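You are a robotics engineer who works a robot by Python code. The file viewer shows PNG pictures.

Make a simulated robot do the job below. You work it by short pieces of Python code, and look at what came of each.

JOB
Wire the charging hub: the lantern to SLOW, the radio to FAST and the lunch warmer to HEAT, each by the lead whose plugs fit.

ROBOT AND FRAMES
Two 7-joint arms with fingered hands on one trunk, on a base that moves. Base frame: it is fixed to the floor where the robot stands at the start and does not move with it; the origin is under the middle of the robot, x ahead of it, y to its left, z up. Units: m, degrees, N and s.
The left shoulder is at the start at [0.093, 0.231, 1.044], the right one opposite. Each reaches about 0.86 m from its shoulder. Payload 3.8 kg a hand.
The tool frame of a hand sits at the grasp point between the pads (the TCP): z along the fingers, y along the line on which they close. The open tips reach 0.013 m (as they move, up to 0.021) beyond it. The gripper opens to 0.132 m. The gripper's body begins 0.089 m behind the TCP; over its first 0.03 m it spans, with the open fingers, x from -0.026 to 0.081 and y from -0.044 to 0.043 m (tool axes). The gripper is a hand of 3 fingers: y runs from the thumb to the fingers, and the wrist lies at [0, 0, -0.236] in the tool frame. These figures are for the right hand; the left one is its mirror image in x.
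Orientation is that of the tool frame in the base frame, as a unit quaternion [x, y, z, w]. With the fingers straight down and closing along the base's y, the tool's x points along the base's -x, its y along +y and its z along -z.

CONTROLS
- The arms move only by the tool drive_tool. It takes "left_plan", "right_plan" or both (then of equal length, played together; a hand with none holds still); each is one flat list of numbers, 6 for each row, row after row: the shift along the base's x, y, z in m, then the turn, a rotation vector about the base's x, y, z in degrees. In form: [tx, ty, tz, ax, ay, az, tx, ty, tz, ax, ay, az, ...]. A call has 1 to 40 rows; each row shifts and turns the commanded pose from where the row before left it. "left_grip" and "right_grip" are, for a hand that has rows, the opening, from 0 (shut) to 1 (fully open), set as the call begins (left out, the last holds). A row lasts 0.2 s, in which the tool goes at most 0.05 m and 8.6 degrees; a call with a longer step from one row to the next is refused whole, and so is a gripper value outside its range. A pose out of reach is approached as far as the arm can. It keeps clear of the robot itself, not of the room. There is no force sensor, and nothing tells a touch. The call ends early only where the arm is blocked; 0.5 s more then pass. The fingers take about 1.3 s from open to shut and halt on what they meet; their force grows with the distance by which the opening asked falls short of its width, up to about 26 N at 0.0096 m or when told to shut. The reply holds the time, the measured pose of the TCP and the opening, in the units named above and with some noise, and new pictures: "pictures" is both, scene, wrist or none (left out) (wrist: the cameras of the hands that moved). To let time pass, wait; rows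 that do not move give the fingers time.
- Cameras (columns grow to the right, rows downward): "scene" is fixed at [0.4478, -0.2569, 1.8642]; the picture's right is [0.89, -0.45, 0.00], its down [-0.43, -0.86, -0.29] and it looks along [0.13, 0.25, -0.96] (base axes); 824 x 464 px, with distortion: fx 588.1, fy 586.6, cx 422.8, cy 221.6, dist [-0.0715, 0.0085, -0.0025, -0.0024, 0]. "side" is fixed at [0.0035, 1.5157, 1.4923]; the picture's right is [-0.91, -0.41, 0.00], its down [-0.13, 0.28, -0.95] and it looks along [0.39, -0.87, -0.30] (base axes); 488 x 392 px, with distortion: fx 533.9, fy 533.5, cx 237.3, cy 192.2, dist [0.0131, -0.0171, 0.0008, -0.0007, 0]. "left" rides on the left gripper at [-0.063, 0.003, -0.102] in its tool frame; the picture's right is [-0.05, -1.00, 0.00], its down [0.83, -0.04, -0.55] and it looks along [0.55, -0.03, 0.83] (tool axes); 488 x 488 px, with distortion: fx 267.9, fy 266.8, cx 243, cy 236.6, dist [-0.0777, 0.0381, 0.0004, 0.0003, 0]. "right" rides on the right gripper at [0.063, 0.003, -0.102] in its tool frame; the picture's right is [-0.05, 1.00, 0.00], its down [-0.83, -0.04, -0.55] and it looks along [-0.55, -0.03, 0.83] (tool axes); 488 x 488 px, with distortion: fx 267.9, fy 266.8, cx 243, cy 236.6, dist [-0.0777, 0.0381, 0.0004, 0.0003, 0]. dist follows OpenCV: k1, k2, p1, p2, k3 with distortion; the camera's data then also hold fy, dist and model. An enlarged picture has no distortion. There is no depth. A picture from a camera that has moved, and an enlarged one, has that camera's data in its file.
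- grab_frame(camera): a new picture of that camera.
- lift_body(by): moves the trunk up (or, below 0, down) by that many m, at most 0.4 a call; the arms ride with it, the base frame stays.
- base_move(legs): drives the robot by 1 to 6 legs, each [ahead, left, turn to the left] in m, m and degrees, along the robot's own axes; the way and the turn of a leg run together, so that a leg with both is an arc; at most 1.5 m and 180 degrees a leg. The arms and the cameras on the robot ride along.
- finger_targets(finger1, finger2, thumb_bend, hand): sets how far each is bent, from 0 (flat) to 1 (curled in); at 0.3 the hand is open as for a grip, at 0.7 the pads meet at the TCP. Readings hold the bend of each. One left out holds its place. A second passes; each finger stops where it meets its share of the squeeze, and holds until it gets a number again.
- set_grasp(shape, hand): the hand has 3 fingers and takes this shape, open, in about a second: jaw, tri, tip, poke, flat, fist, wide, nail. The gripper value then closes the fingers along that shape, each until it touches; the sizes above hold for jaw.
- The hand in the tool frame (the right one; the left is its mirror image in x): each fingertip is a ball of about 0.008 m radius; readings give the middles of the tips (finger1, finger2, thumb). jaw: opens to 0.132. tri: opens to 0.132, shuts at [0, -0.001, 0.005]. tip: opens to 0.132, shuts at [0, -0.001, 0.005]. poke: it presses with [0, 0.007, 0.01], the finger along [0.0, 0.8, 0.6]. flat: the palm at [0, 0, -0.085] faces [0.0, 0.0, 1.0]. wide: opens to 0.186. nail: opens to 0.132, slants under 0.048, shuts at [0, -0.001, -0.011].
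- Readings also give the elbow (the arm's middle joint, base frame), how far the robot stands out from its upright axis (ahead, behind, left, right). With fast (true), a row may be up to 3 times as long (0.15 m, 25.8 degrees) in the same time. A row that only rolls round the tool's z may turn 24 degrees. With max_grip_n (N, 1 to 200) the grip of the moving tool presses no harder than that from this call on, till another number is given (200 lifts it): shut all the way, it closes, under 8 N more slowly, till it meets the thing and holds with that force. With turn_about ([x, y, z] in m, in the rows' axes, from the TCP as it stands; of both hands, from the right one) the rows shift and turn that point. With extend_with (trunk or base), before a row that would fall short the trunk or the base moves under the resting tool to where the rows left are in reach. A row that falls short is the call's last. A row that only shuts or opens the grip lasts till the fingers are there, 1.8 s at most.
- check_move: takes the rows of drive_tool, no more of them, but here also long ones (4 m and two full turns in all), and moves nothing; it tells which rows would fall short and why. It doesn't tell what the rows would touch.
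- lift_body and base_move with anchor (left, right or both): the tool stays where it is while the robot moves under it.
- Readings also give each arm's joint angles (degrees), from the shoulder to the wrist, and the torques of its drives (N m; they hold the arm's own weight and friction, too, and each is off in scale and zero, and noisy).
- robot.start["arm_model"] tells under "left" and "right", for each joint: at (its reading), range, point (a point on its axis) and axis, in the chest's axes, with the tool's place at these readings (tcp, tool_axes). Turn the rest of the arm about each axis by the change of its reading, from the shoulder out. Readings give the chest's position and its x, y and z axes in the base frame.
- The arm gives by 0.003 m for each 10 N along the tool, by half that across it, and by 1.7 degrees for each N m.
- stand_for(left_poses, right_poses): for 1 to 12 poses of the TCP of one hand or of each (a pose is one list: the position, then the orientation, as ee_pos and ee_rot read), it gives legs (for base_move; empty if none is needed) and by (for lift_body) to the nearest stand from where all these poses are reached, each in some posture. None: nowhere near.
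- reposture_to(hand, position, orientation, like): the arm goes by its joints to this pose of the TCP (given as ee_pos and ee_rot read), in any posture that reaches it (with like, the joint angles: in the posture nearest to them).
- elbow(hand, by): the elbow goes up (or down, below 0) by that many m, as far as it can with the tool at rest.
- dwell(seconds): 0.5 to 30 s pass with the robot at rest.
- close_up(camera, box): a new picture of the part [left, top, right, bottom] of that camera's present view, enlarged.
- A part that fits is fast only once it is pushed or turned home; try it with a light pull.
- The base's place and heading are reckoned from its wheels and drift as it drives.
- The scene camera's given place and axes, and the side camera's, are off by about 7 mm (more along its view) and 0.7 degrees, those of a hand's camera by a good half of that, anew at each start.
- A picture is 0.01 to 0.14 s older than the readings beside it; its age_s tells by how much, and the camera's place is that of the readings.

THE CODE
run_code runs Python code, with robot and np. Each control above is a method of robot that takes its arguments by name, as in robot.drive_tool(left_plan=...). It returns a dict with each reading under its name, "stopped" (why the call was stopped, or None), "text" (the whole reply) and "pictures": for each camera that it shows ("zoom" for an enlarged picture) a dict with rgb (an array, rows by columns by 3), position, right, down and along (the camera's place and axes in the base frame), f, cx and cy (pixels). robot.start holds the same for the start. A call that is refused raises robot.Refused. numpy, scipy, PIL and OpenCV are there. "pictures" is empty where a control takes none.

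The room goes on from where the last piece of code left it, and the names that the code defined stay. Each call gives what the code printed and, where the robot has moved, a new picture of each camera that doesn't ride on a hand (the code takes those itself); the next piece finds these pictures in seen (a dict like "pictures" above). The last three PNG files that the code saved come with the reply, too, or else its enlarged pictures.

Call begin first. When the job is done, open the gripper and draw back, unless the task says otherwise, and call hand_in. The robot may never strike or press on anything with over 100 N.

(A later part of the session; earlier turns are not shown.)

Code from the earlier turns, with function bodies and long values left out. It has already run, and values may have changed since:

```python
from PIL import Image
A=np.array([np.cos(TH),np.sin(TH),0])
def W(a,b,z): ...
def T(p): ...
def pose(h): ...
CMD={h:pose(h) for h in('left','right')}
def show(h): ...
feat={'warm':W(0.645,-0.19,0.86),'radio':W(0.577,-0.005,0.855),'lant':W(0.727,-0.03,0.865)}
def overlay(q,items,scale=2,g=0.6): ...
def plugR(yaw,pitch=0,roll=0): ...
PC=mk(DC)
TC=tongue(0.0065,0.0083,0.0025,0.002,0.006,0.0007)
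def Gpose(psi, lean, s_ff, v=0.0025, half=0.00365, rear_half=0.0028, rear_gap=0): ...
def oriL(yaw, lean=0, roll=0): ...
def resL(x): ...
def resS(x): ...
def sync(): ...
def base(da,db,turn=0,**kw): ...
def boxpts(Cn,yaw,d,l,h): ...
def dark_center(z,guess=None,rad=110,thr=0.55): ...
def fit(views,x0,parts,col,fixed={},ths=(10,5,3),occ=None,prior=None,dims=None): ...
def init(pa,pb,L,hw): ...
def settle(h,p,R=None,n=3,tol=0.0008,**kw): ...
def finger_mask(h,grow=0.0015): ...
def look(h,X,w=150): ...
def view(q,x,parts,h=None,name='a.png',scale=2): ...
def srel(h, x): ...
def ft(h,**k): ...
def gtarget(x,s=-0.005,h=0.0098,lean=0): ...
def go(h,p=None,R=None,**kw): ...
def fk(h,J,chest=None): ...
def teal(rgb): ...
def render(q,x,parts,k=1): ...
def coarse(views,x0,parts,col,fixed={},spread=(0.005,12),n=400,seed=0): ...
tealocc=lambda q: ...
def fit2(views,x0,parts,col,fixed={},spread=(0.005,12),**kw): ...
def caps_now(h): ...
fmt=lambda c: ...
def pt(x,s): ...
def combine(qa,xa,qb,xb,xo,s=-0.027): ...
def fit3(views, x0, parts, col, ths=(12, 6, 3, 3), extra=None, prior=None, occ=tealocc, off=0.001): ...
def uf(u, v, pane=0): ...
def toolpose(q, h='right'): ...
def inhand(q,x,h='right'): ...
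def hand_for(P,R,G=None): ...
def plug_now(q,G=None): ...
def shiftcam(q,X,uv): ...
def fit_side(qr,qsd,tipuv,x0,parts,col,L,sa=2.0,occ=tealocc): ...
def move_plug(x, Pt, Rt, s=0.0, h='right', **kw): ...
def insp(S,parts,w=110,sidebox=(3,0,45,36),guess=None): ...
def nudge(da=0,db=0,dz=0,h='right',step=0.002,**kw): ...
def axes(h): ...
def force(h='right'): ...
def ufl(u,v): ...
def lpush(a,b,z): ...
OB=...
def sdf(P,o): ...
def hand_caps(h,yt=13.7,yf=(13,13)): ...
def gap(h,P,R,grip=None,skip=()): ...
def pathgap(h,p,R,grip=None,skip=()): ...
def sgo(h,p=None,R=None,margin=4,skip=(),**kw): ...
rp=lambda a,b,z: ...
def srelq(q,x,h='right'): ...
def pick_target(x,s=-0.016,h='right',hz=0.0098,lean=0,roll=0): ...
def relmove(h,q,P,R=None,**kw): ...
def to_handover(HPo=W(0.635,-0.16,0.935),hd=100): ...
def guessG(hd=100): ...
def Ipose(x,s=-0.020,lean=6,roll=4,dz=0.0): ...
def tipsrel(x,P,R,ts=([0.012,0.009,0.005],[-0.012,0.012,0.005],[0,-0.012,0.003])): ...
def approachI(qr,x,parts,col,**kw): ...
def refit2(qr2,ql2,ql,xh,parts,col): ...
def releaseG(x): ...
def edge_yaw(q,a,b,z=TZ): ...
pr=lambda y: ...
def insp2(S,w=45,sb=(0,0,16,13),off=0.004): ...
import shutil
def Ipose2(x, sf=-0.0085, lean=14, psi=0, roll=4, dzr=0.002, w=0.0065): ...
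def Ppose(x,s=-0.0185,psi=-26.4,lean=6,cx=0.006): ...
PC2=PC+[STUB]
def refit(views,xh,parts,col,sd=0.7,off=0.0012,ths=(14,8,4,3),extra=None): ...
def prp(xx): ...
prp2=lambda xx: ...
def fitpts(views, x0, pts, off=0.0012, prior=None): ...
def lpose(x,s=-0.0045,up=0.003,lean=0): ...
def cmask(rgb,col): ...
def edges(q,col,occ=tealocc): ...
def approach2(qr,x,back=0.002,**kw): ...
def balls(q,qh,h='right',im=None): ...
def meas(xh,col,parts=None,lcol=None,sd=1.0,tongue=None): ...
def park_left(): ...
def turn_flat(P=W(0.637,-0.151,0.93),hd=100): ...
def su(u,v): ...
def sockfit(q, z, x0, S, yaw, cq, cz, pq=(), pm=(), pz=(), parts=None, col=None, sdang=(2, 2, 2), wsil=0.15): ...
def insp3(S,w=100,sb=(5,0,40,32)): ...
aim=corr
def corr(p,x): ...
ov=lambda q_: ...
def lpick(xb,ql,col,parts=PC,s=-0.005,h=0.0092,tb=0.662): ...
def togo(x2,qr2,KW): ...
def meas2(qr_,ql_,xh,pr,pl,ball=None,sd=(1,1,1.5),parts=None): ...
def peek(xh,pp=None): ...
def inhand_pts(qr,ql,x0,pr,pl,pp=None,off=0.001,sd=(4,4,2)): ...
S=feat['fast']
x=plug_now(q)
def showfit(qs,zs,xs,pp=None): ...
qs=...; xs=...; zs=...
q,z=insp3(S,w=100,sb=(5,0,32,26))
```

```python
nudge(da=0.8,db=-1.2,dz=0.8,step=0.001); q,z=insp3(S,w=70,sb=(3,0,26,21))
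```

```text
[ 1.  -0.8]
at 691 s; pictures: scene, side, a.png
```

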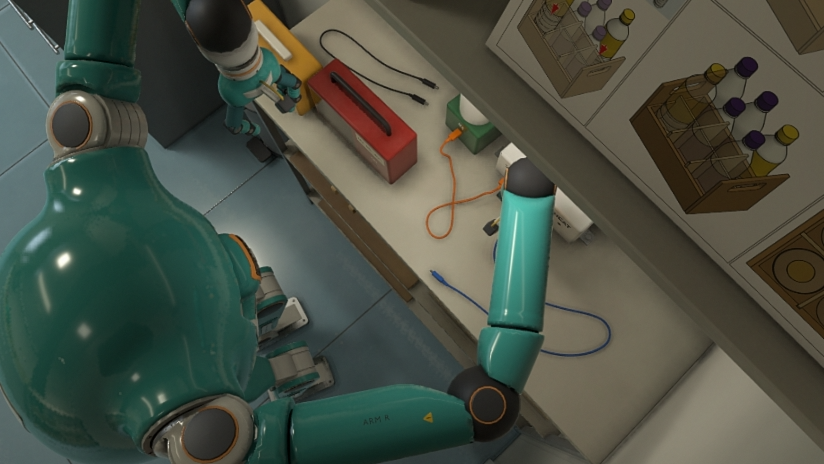

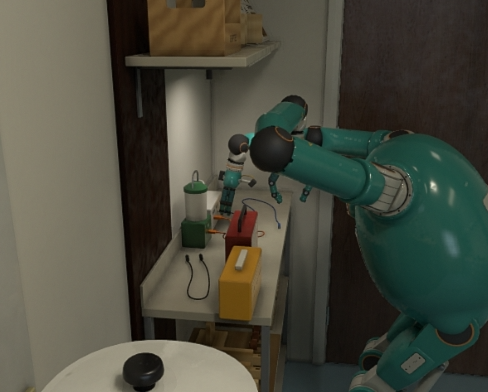

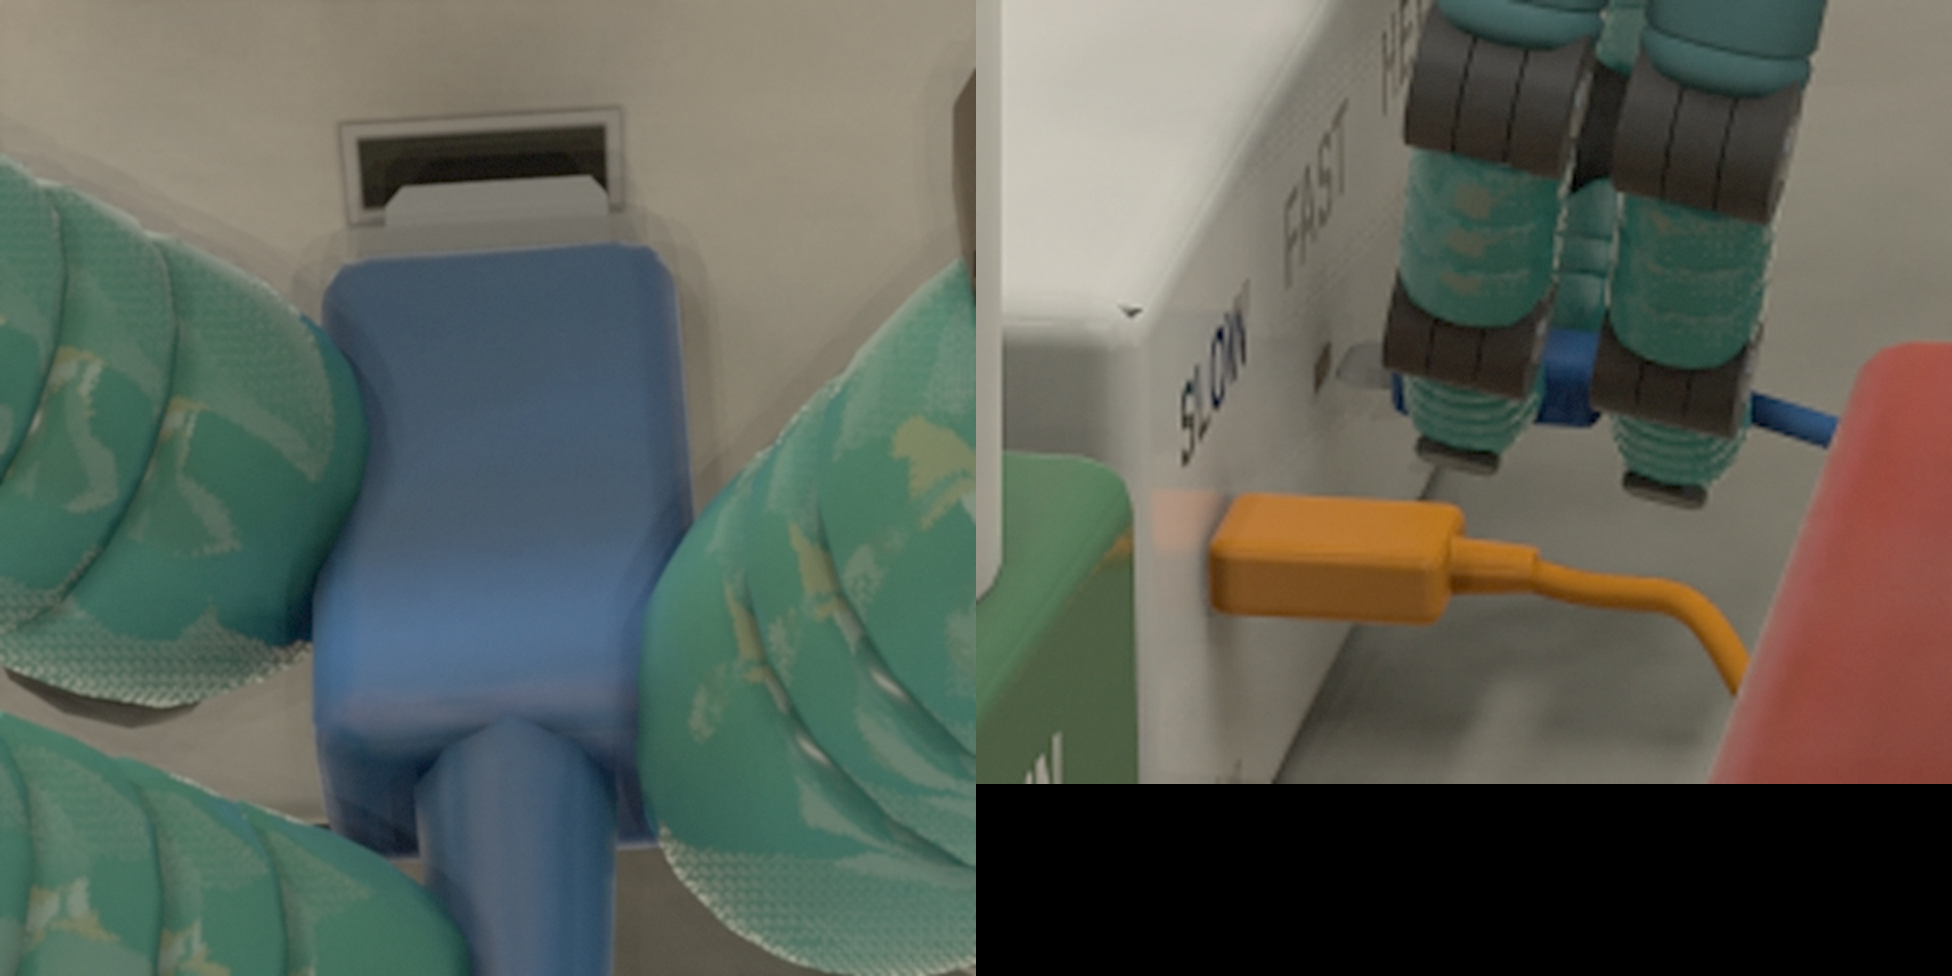

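```python
nudge(da=1.0,db=0.4,step=0.001); nudge(da=3,dz=-0.1,step=0.001); q,z=insp3(S,w=70,sb=(3,0,26,21))
```

```text
[ 3.9 -0.6]
at 694 s; pictures: scene, side, a.png
```

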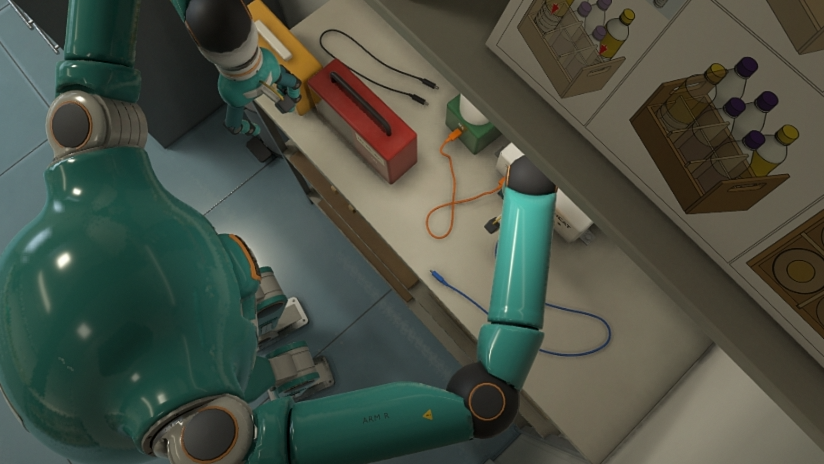

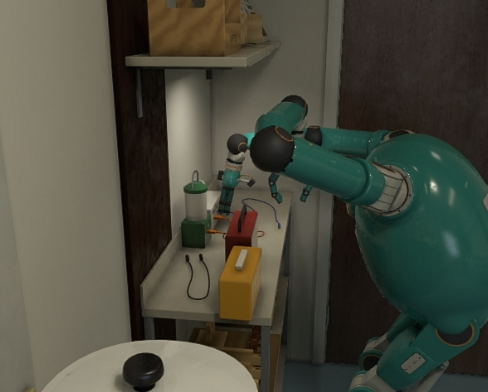

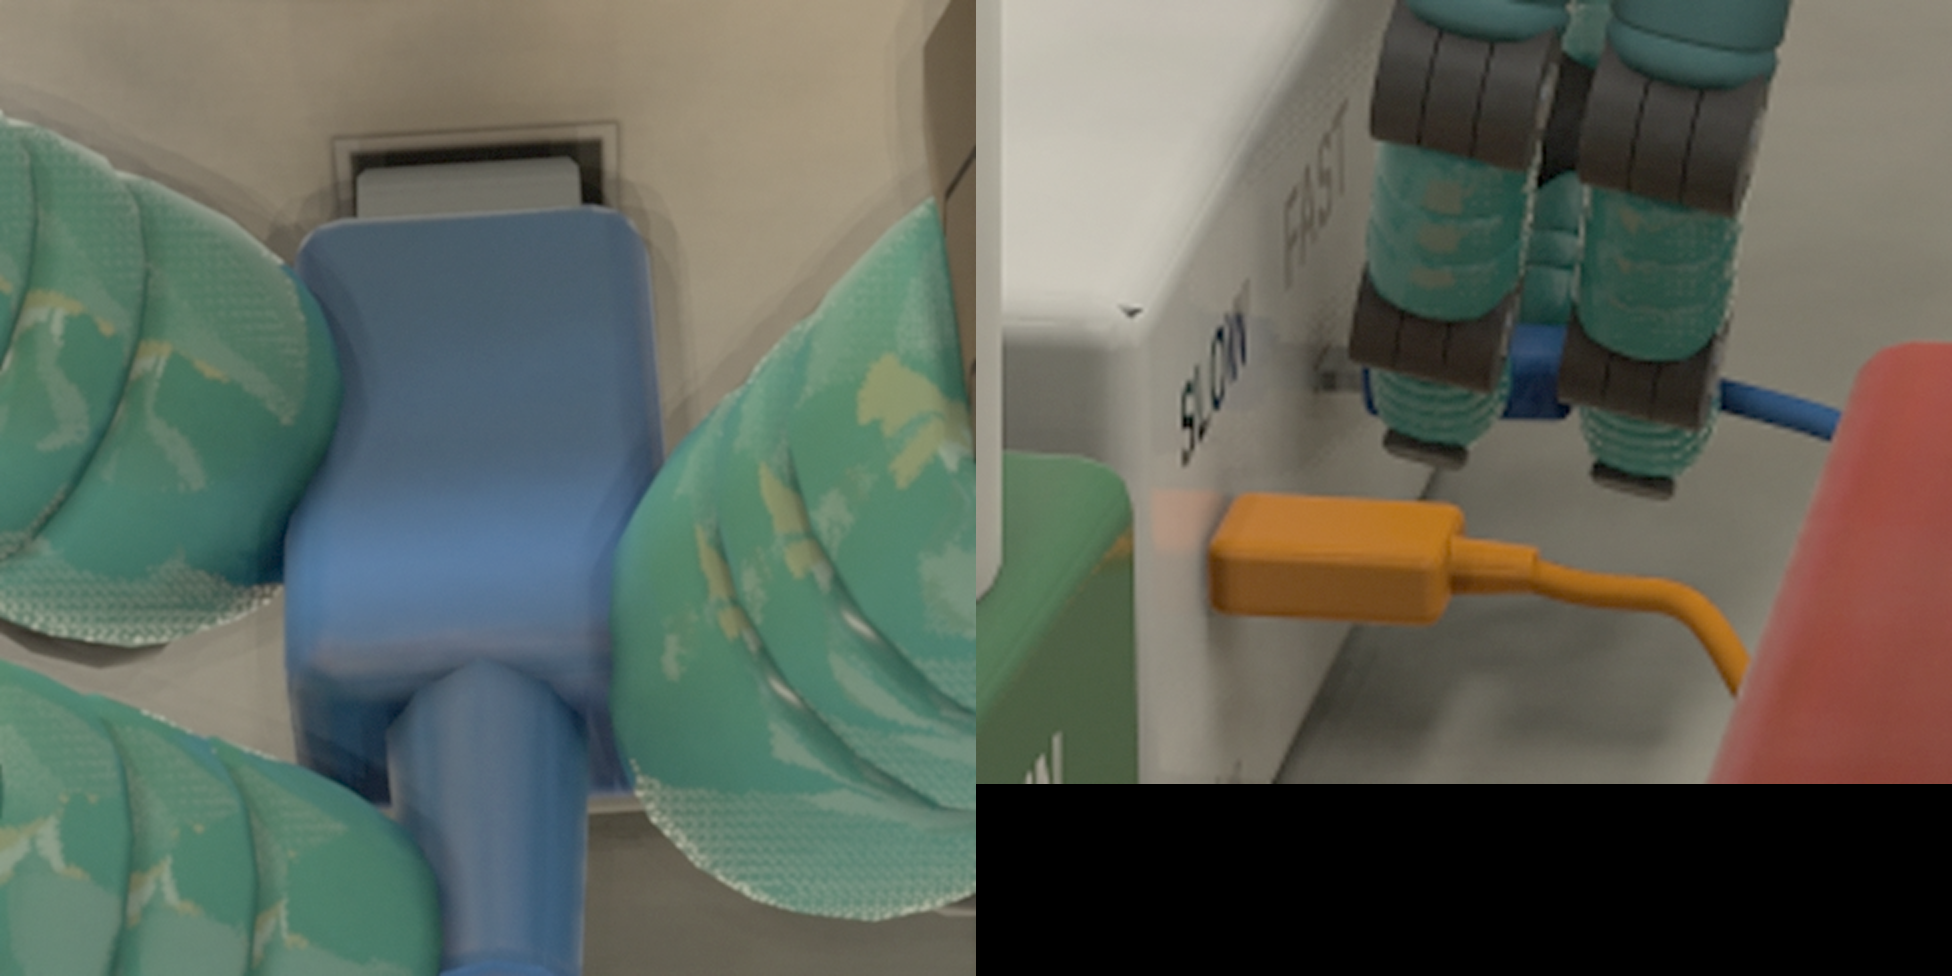

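```python
nudge(da=4,db=-0.3,dz=-0.5,step=0.001); q,z=insp3(S,w=70,sb=(3,0,26,21))
```

```text
[ 7.6 -1.3]
at 697 s; pictures: scene, side, a.png
```

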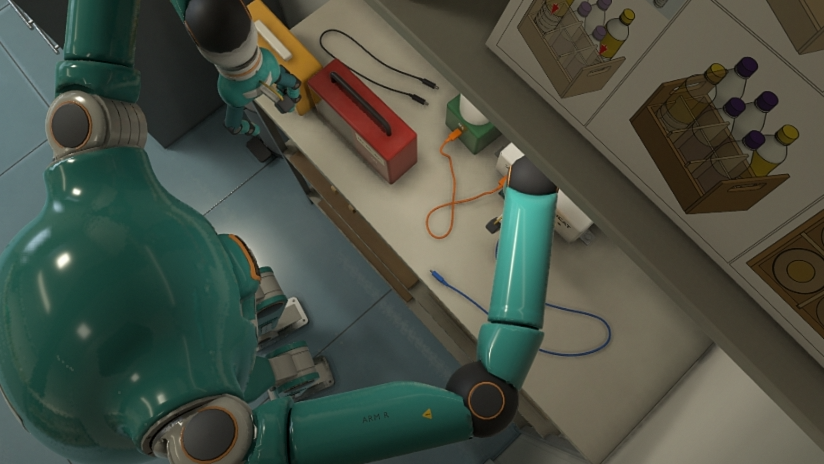

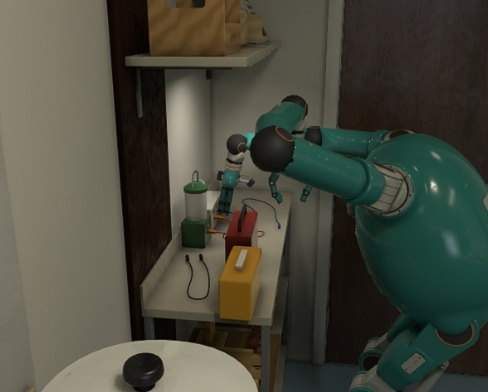

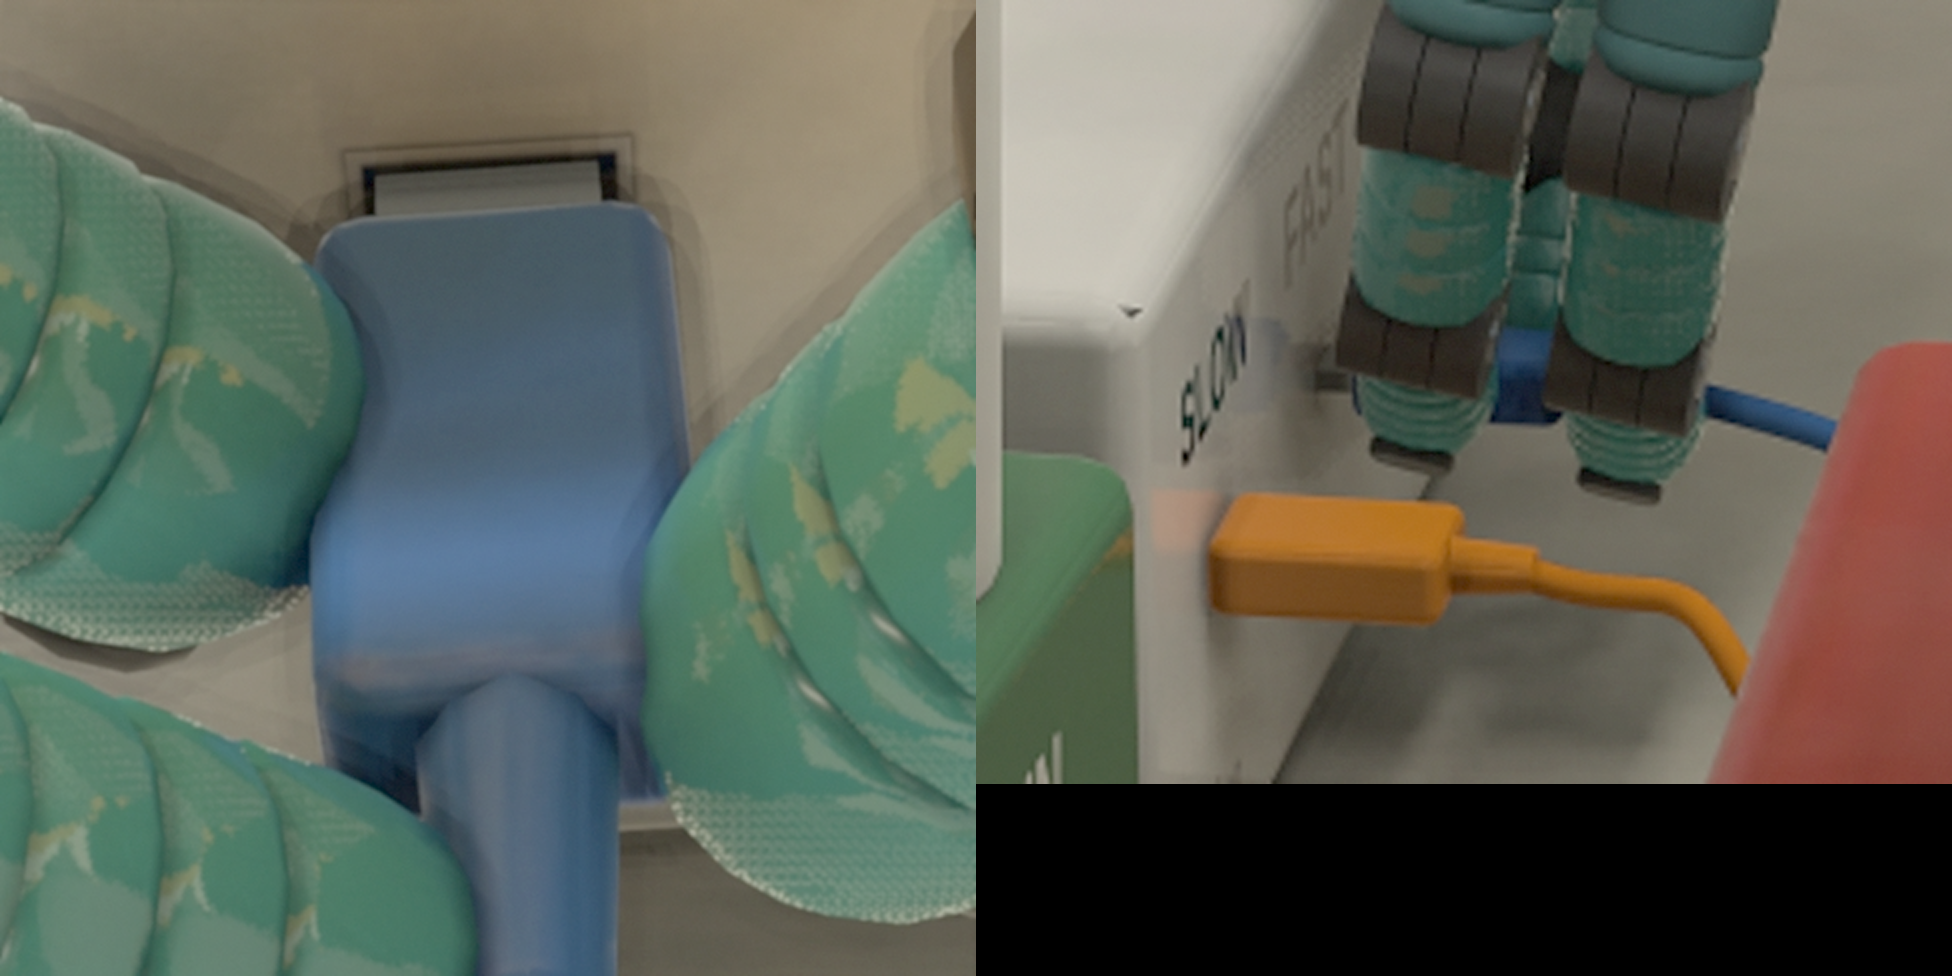

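```python
S=feat['fast']
q,z=insp3(S,w=70,sb=(3,0,26,21))
print(T(pose('right')[0]))
```

```text
[ 5.5 -1.1]
[ 0.7159 -0.2516  0.8687]
at 702 s; pictures: scene, side, a.png
```

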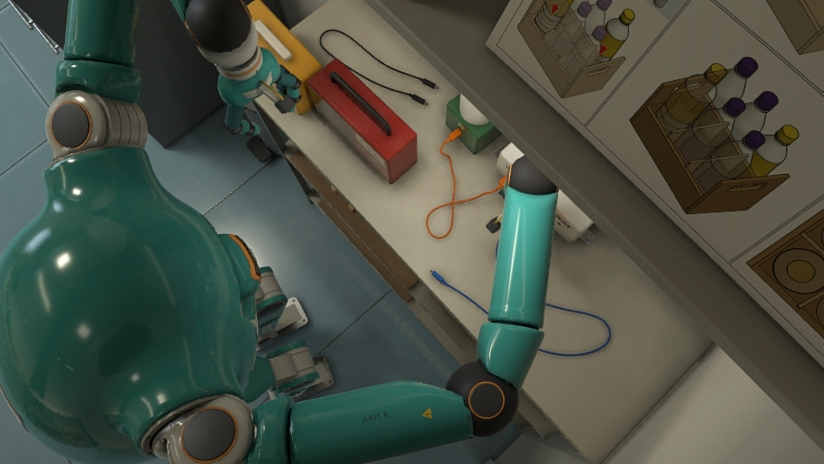

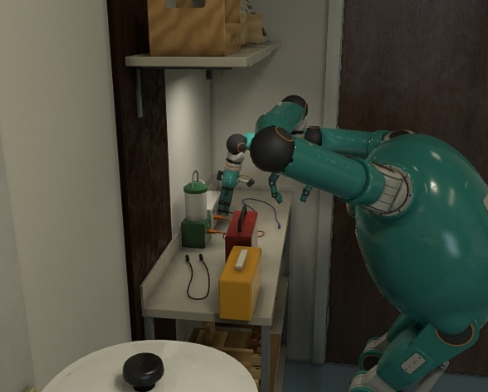

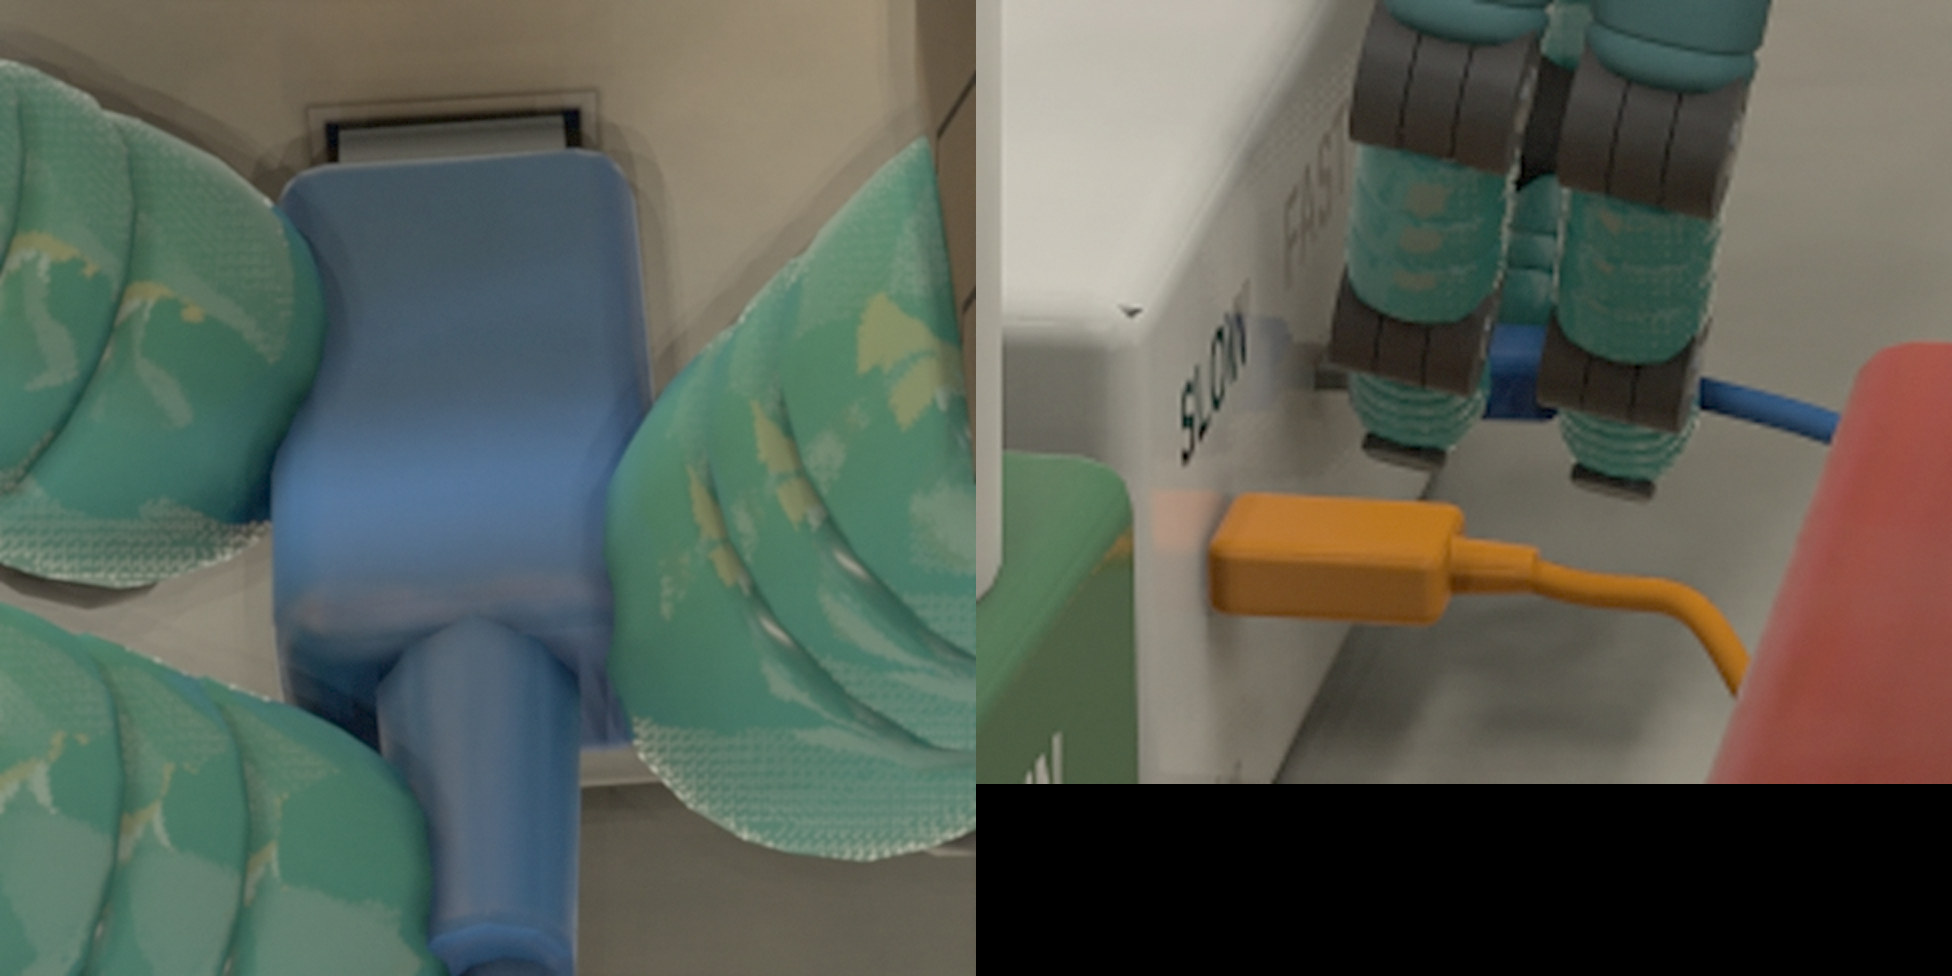

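```python
nudge(da=3,dz=-0.1); print(force(), T(pose('right')[0]))
q,z=insp3(S,w=70,sb=(3,0,26,21))
print(T(pose('right')[0]))
```

```text
[ 8.6 -0.7] [ 0.7166 -0.2508  0.8688]
[ 8.9 -0.7]
[ 0.7166 -0.2507  0.8689]
at 705 s; pictures: scene, side, a.png
```

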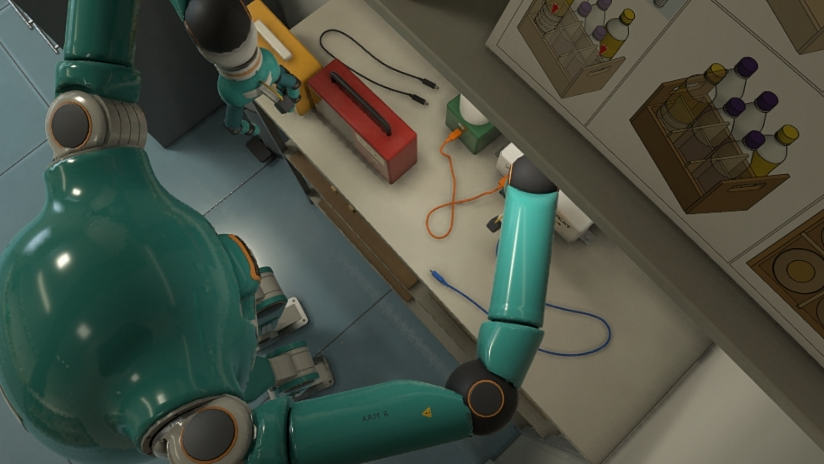

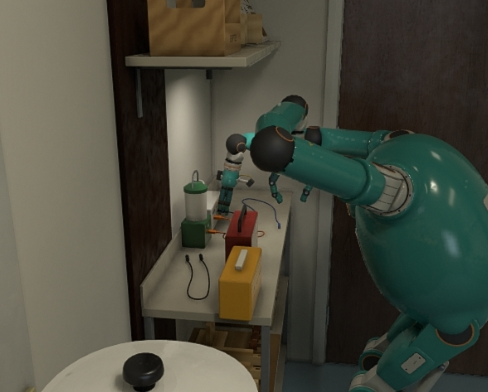

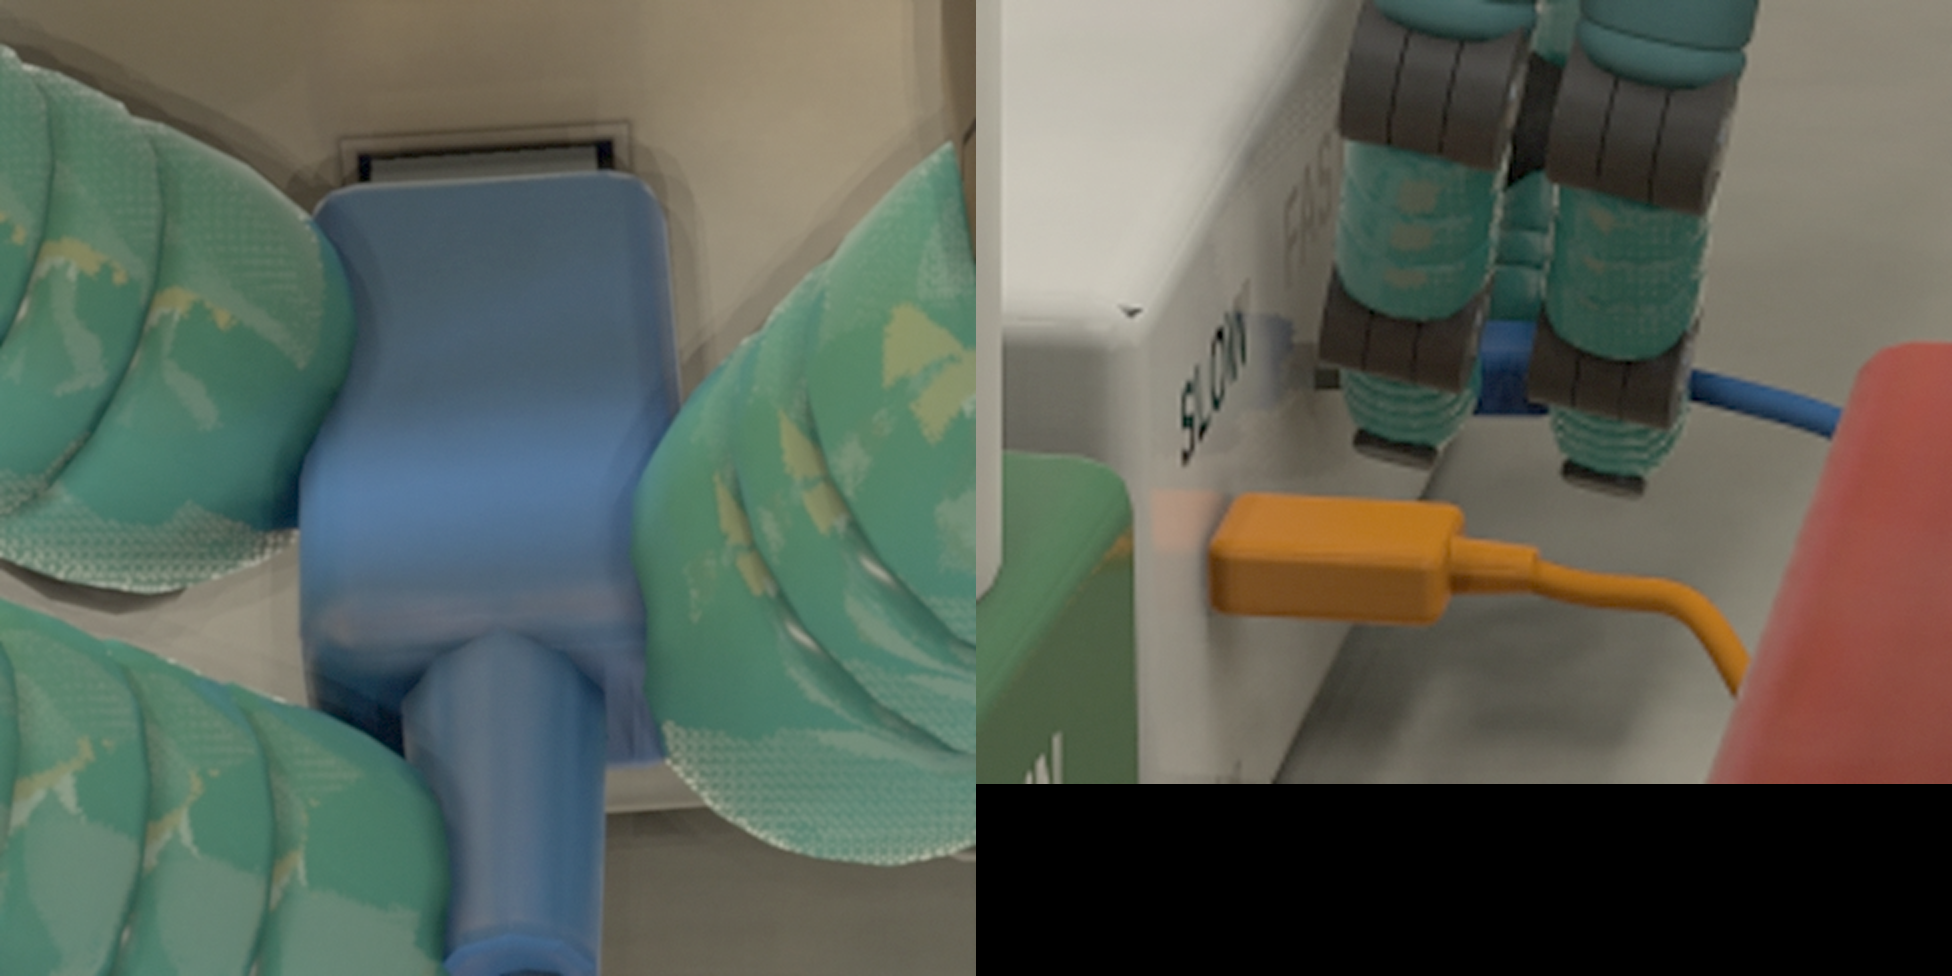

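```python
nudge(da=3,dz=-0.2); print(force(), T(pose('right')[0]))
q,z=insp3(S,w=70,sb=(3,0,26,21))
print(T(pose('right')[0]))
```

```text
[ 8.9 -0.8] [ 0.7204 -0.251   0.8676]
[ 8.6 -0.7]
[ 0.7204 -0.251   0.8677]
at 706 s; pictures: scene, side, a.png
```

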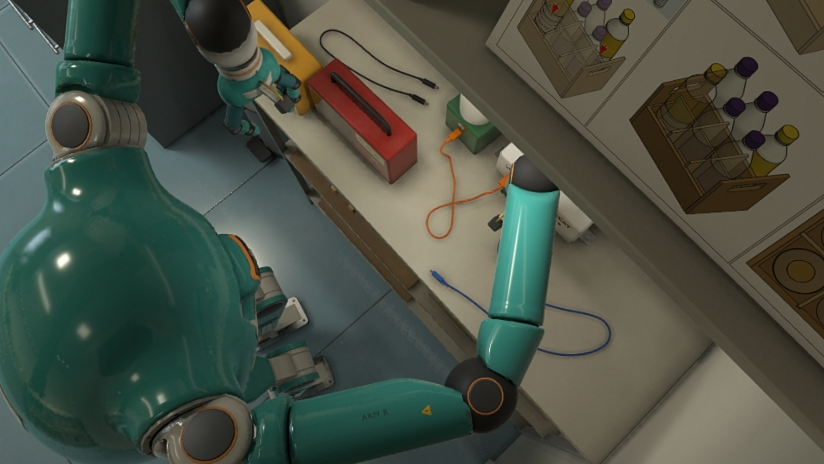

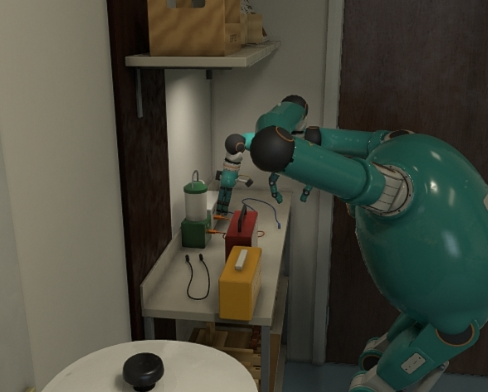

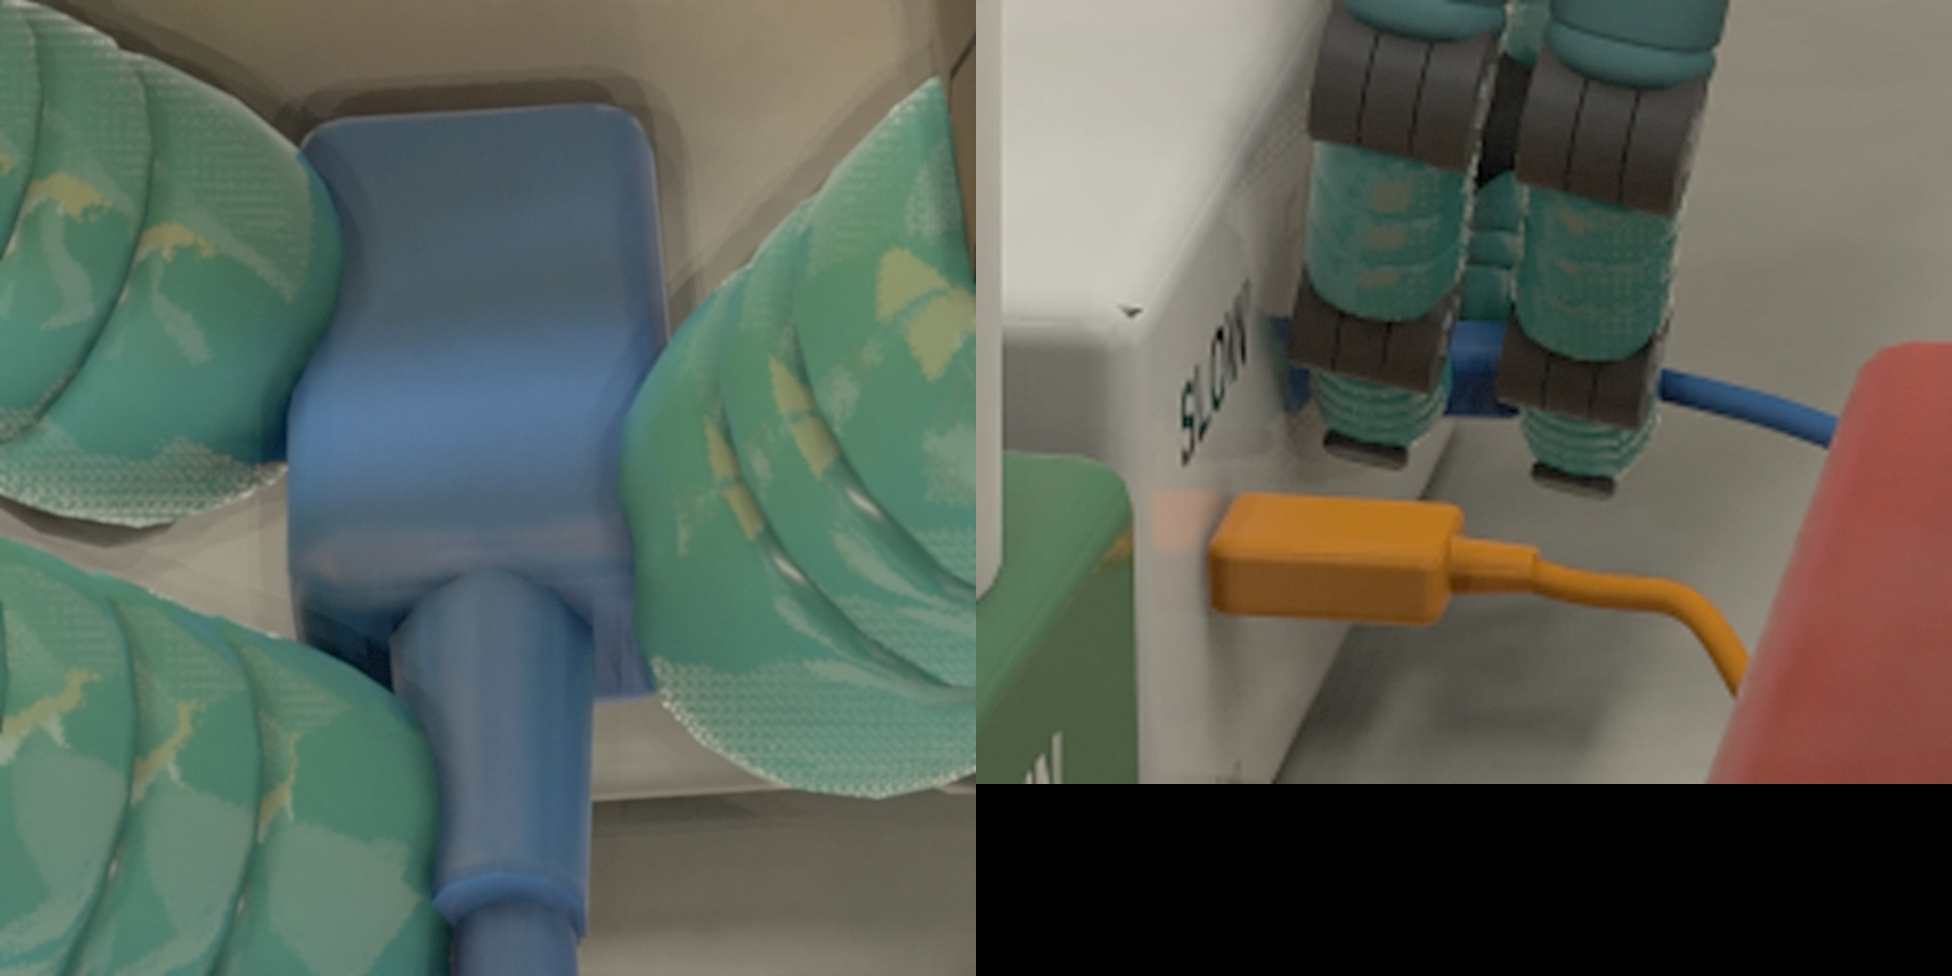

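```python
nudge(da=2.5,dz=-0.1); print(force(), T(pose('right')[0]))
q,z=insp3(S,w=70,sb=(3,0,26,21))
print(T(pose('right')[0]), T(CMD['right'][0]))
```

```text
[11.9 -1.8] [ 0.7208 -0.2514  0.8681]
[12.1 -1.7]
[ 0.7208 -0.2514  0.8681] [ 0.7243 -0.2499  0.8667]
at 707 s; pictures: scene, side, a.png
```

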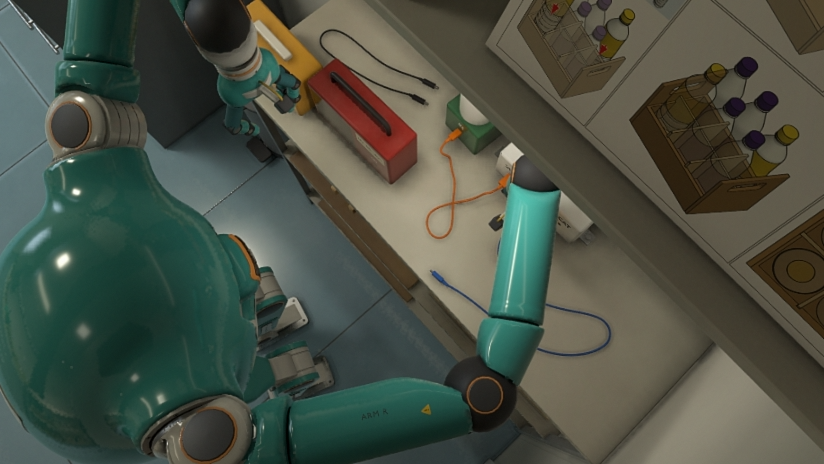

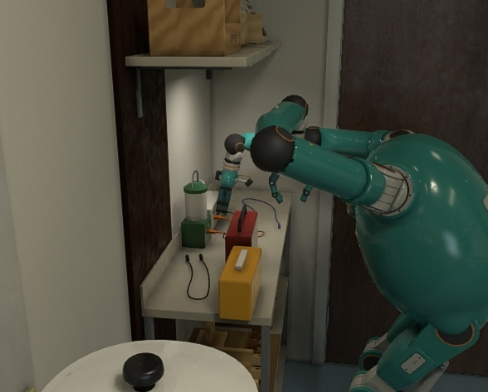

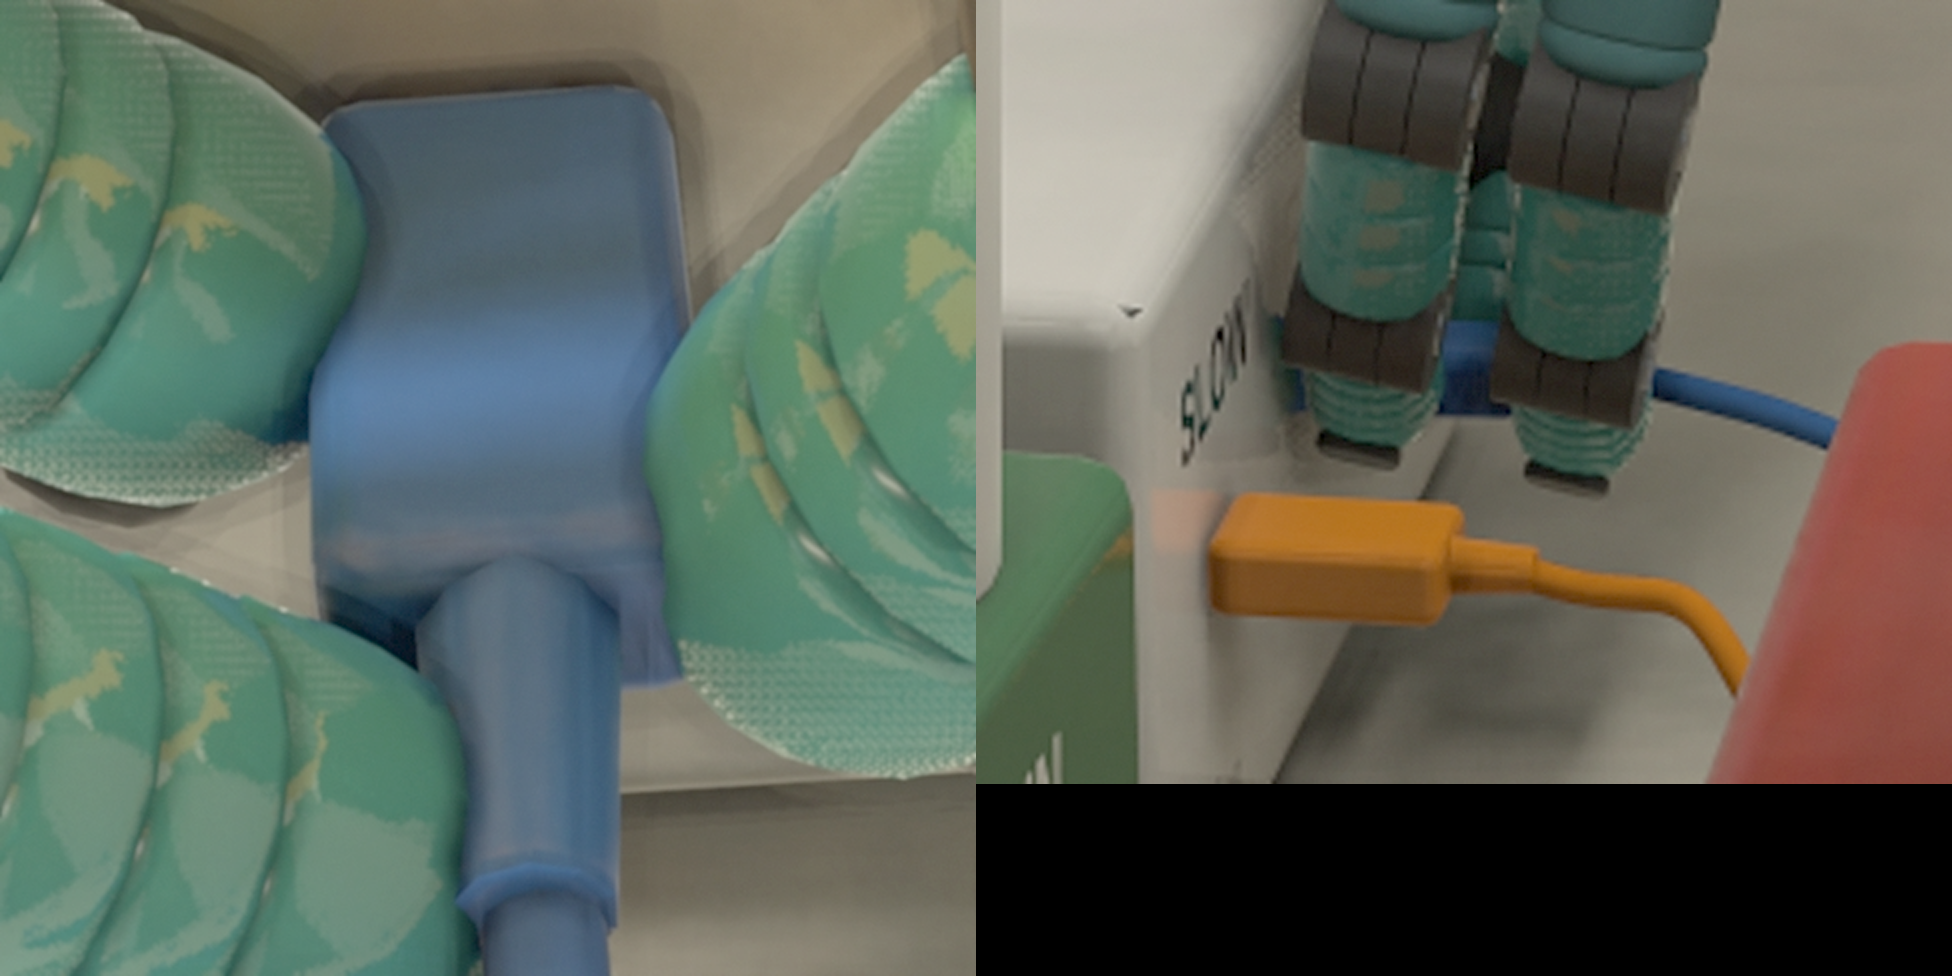

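```python
for d in [-3,-2,-2,-1.5,-1.5,-1,-1,-1]:
    nudge(da=d); f=force(); print(d,f,T(pose('right')[0]))
    if f[0]<-2.5: break
q,z=insp3(S,w=70,sb=(3,0,26,21))
```

```text
-3 [ 9.7 -1.8] [ 0.7206 -0.2514  0.8678]
-2 [ 2.7 -1. ] [ 0.721  -0.2506  0.868 ]
-2 [-1.4 -2.8] [ 0.7205 -0.2508  0.8683]
-1.5 [-2.6 -1.7] [ 0.7206 -0.2511  0.8676]
[-2.8 -1.7]
at 710 s; pictures: scene, side, a.png
```

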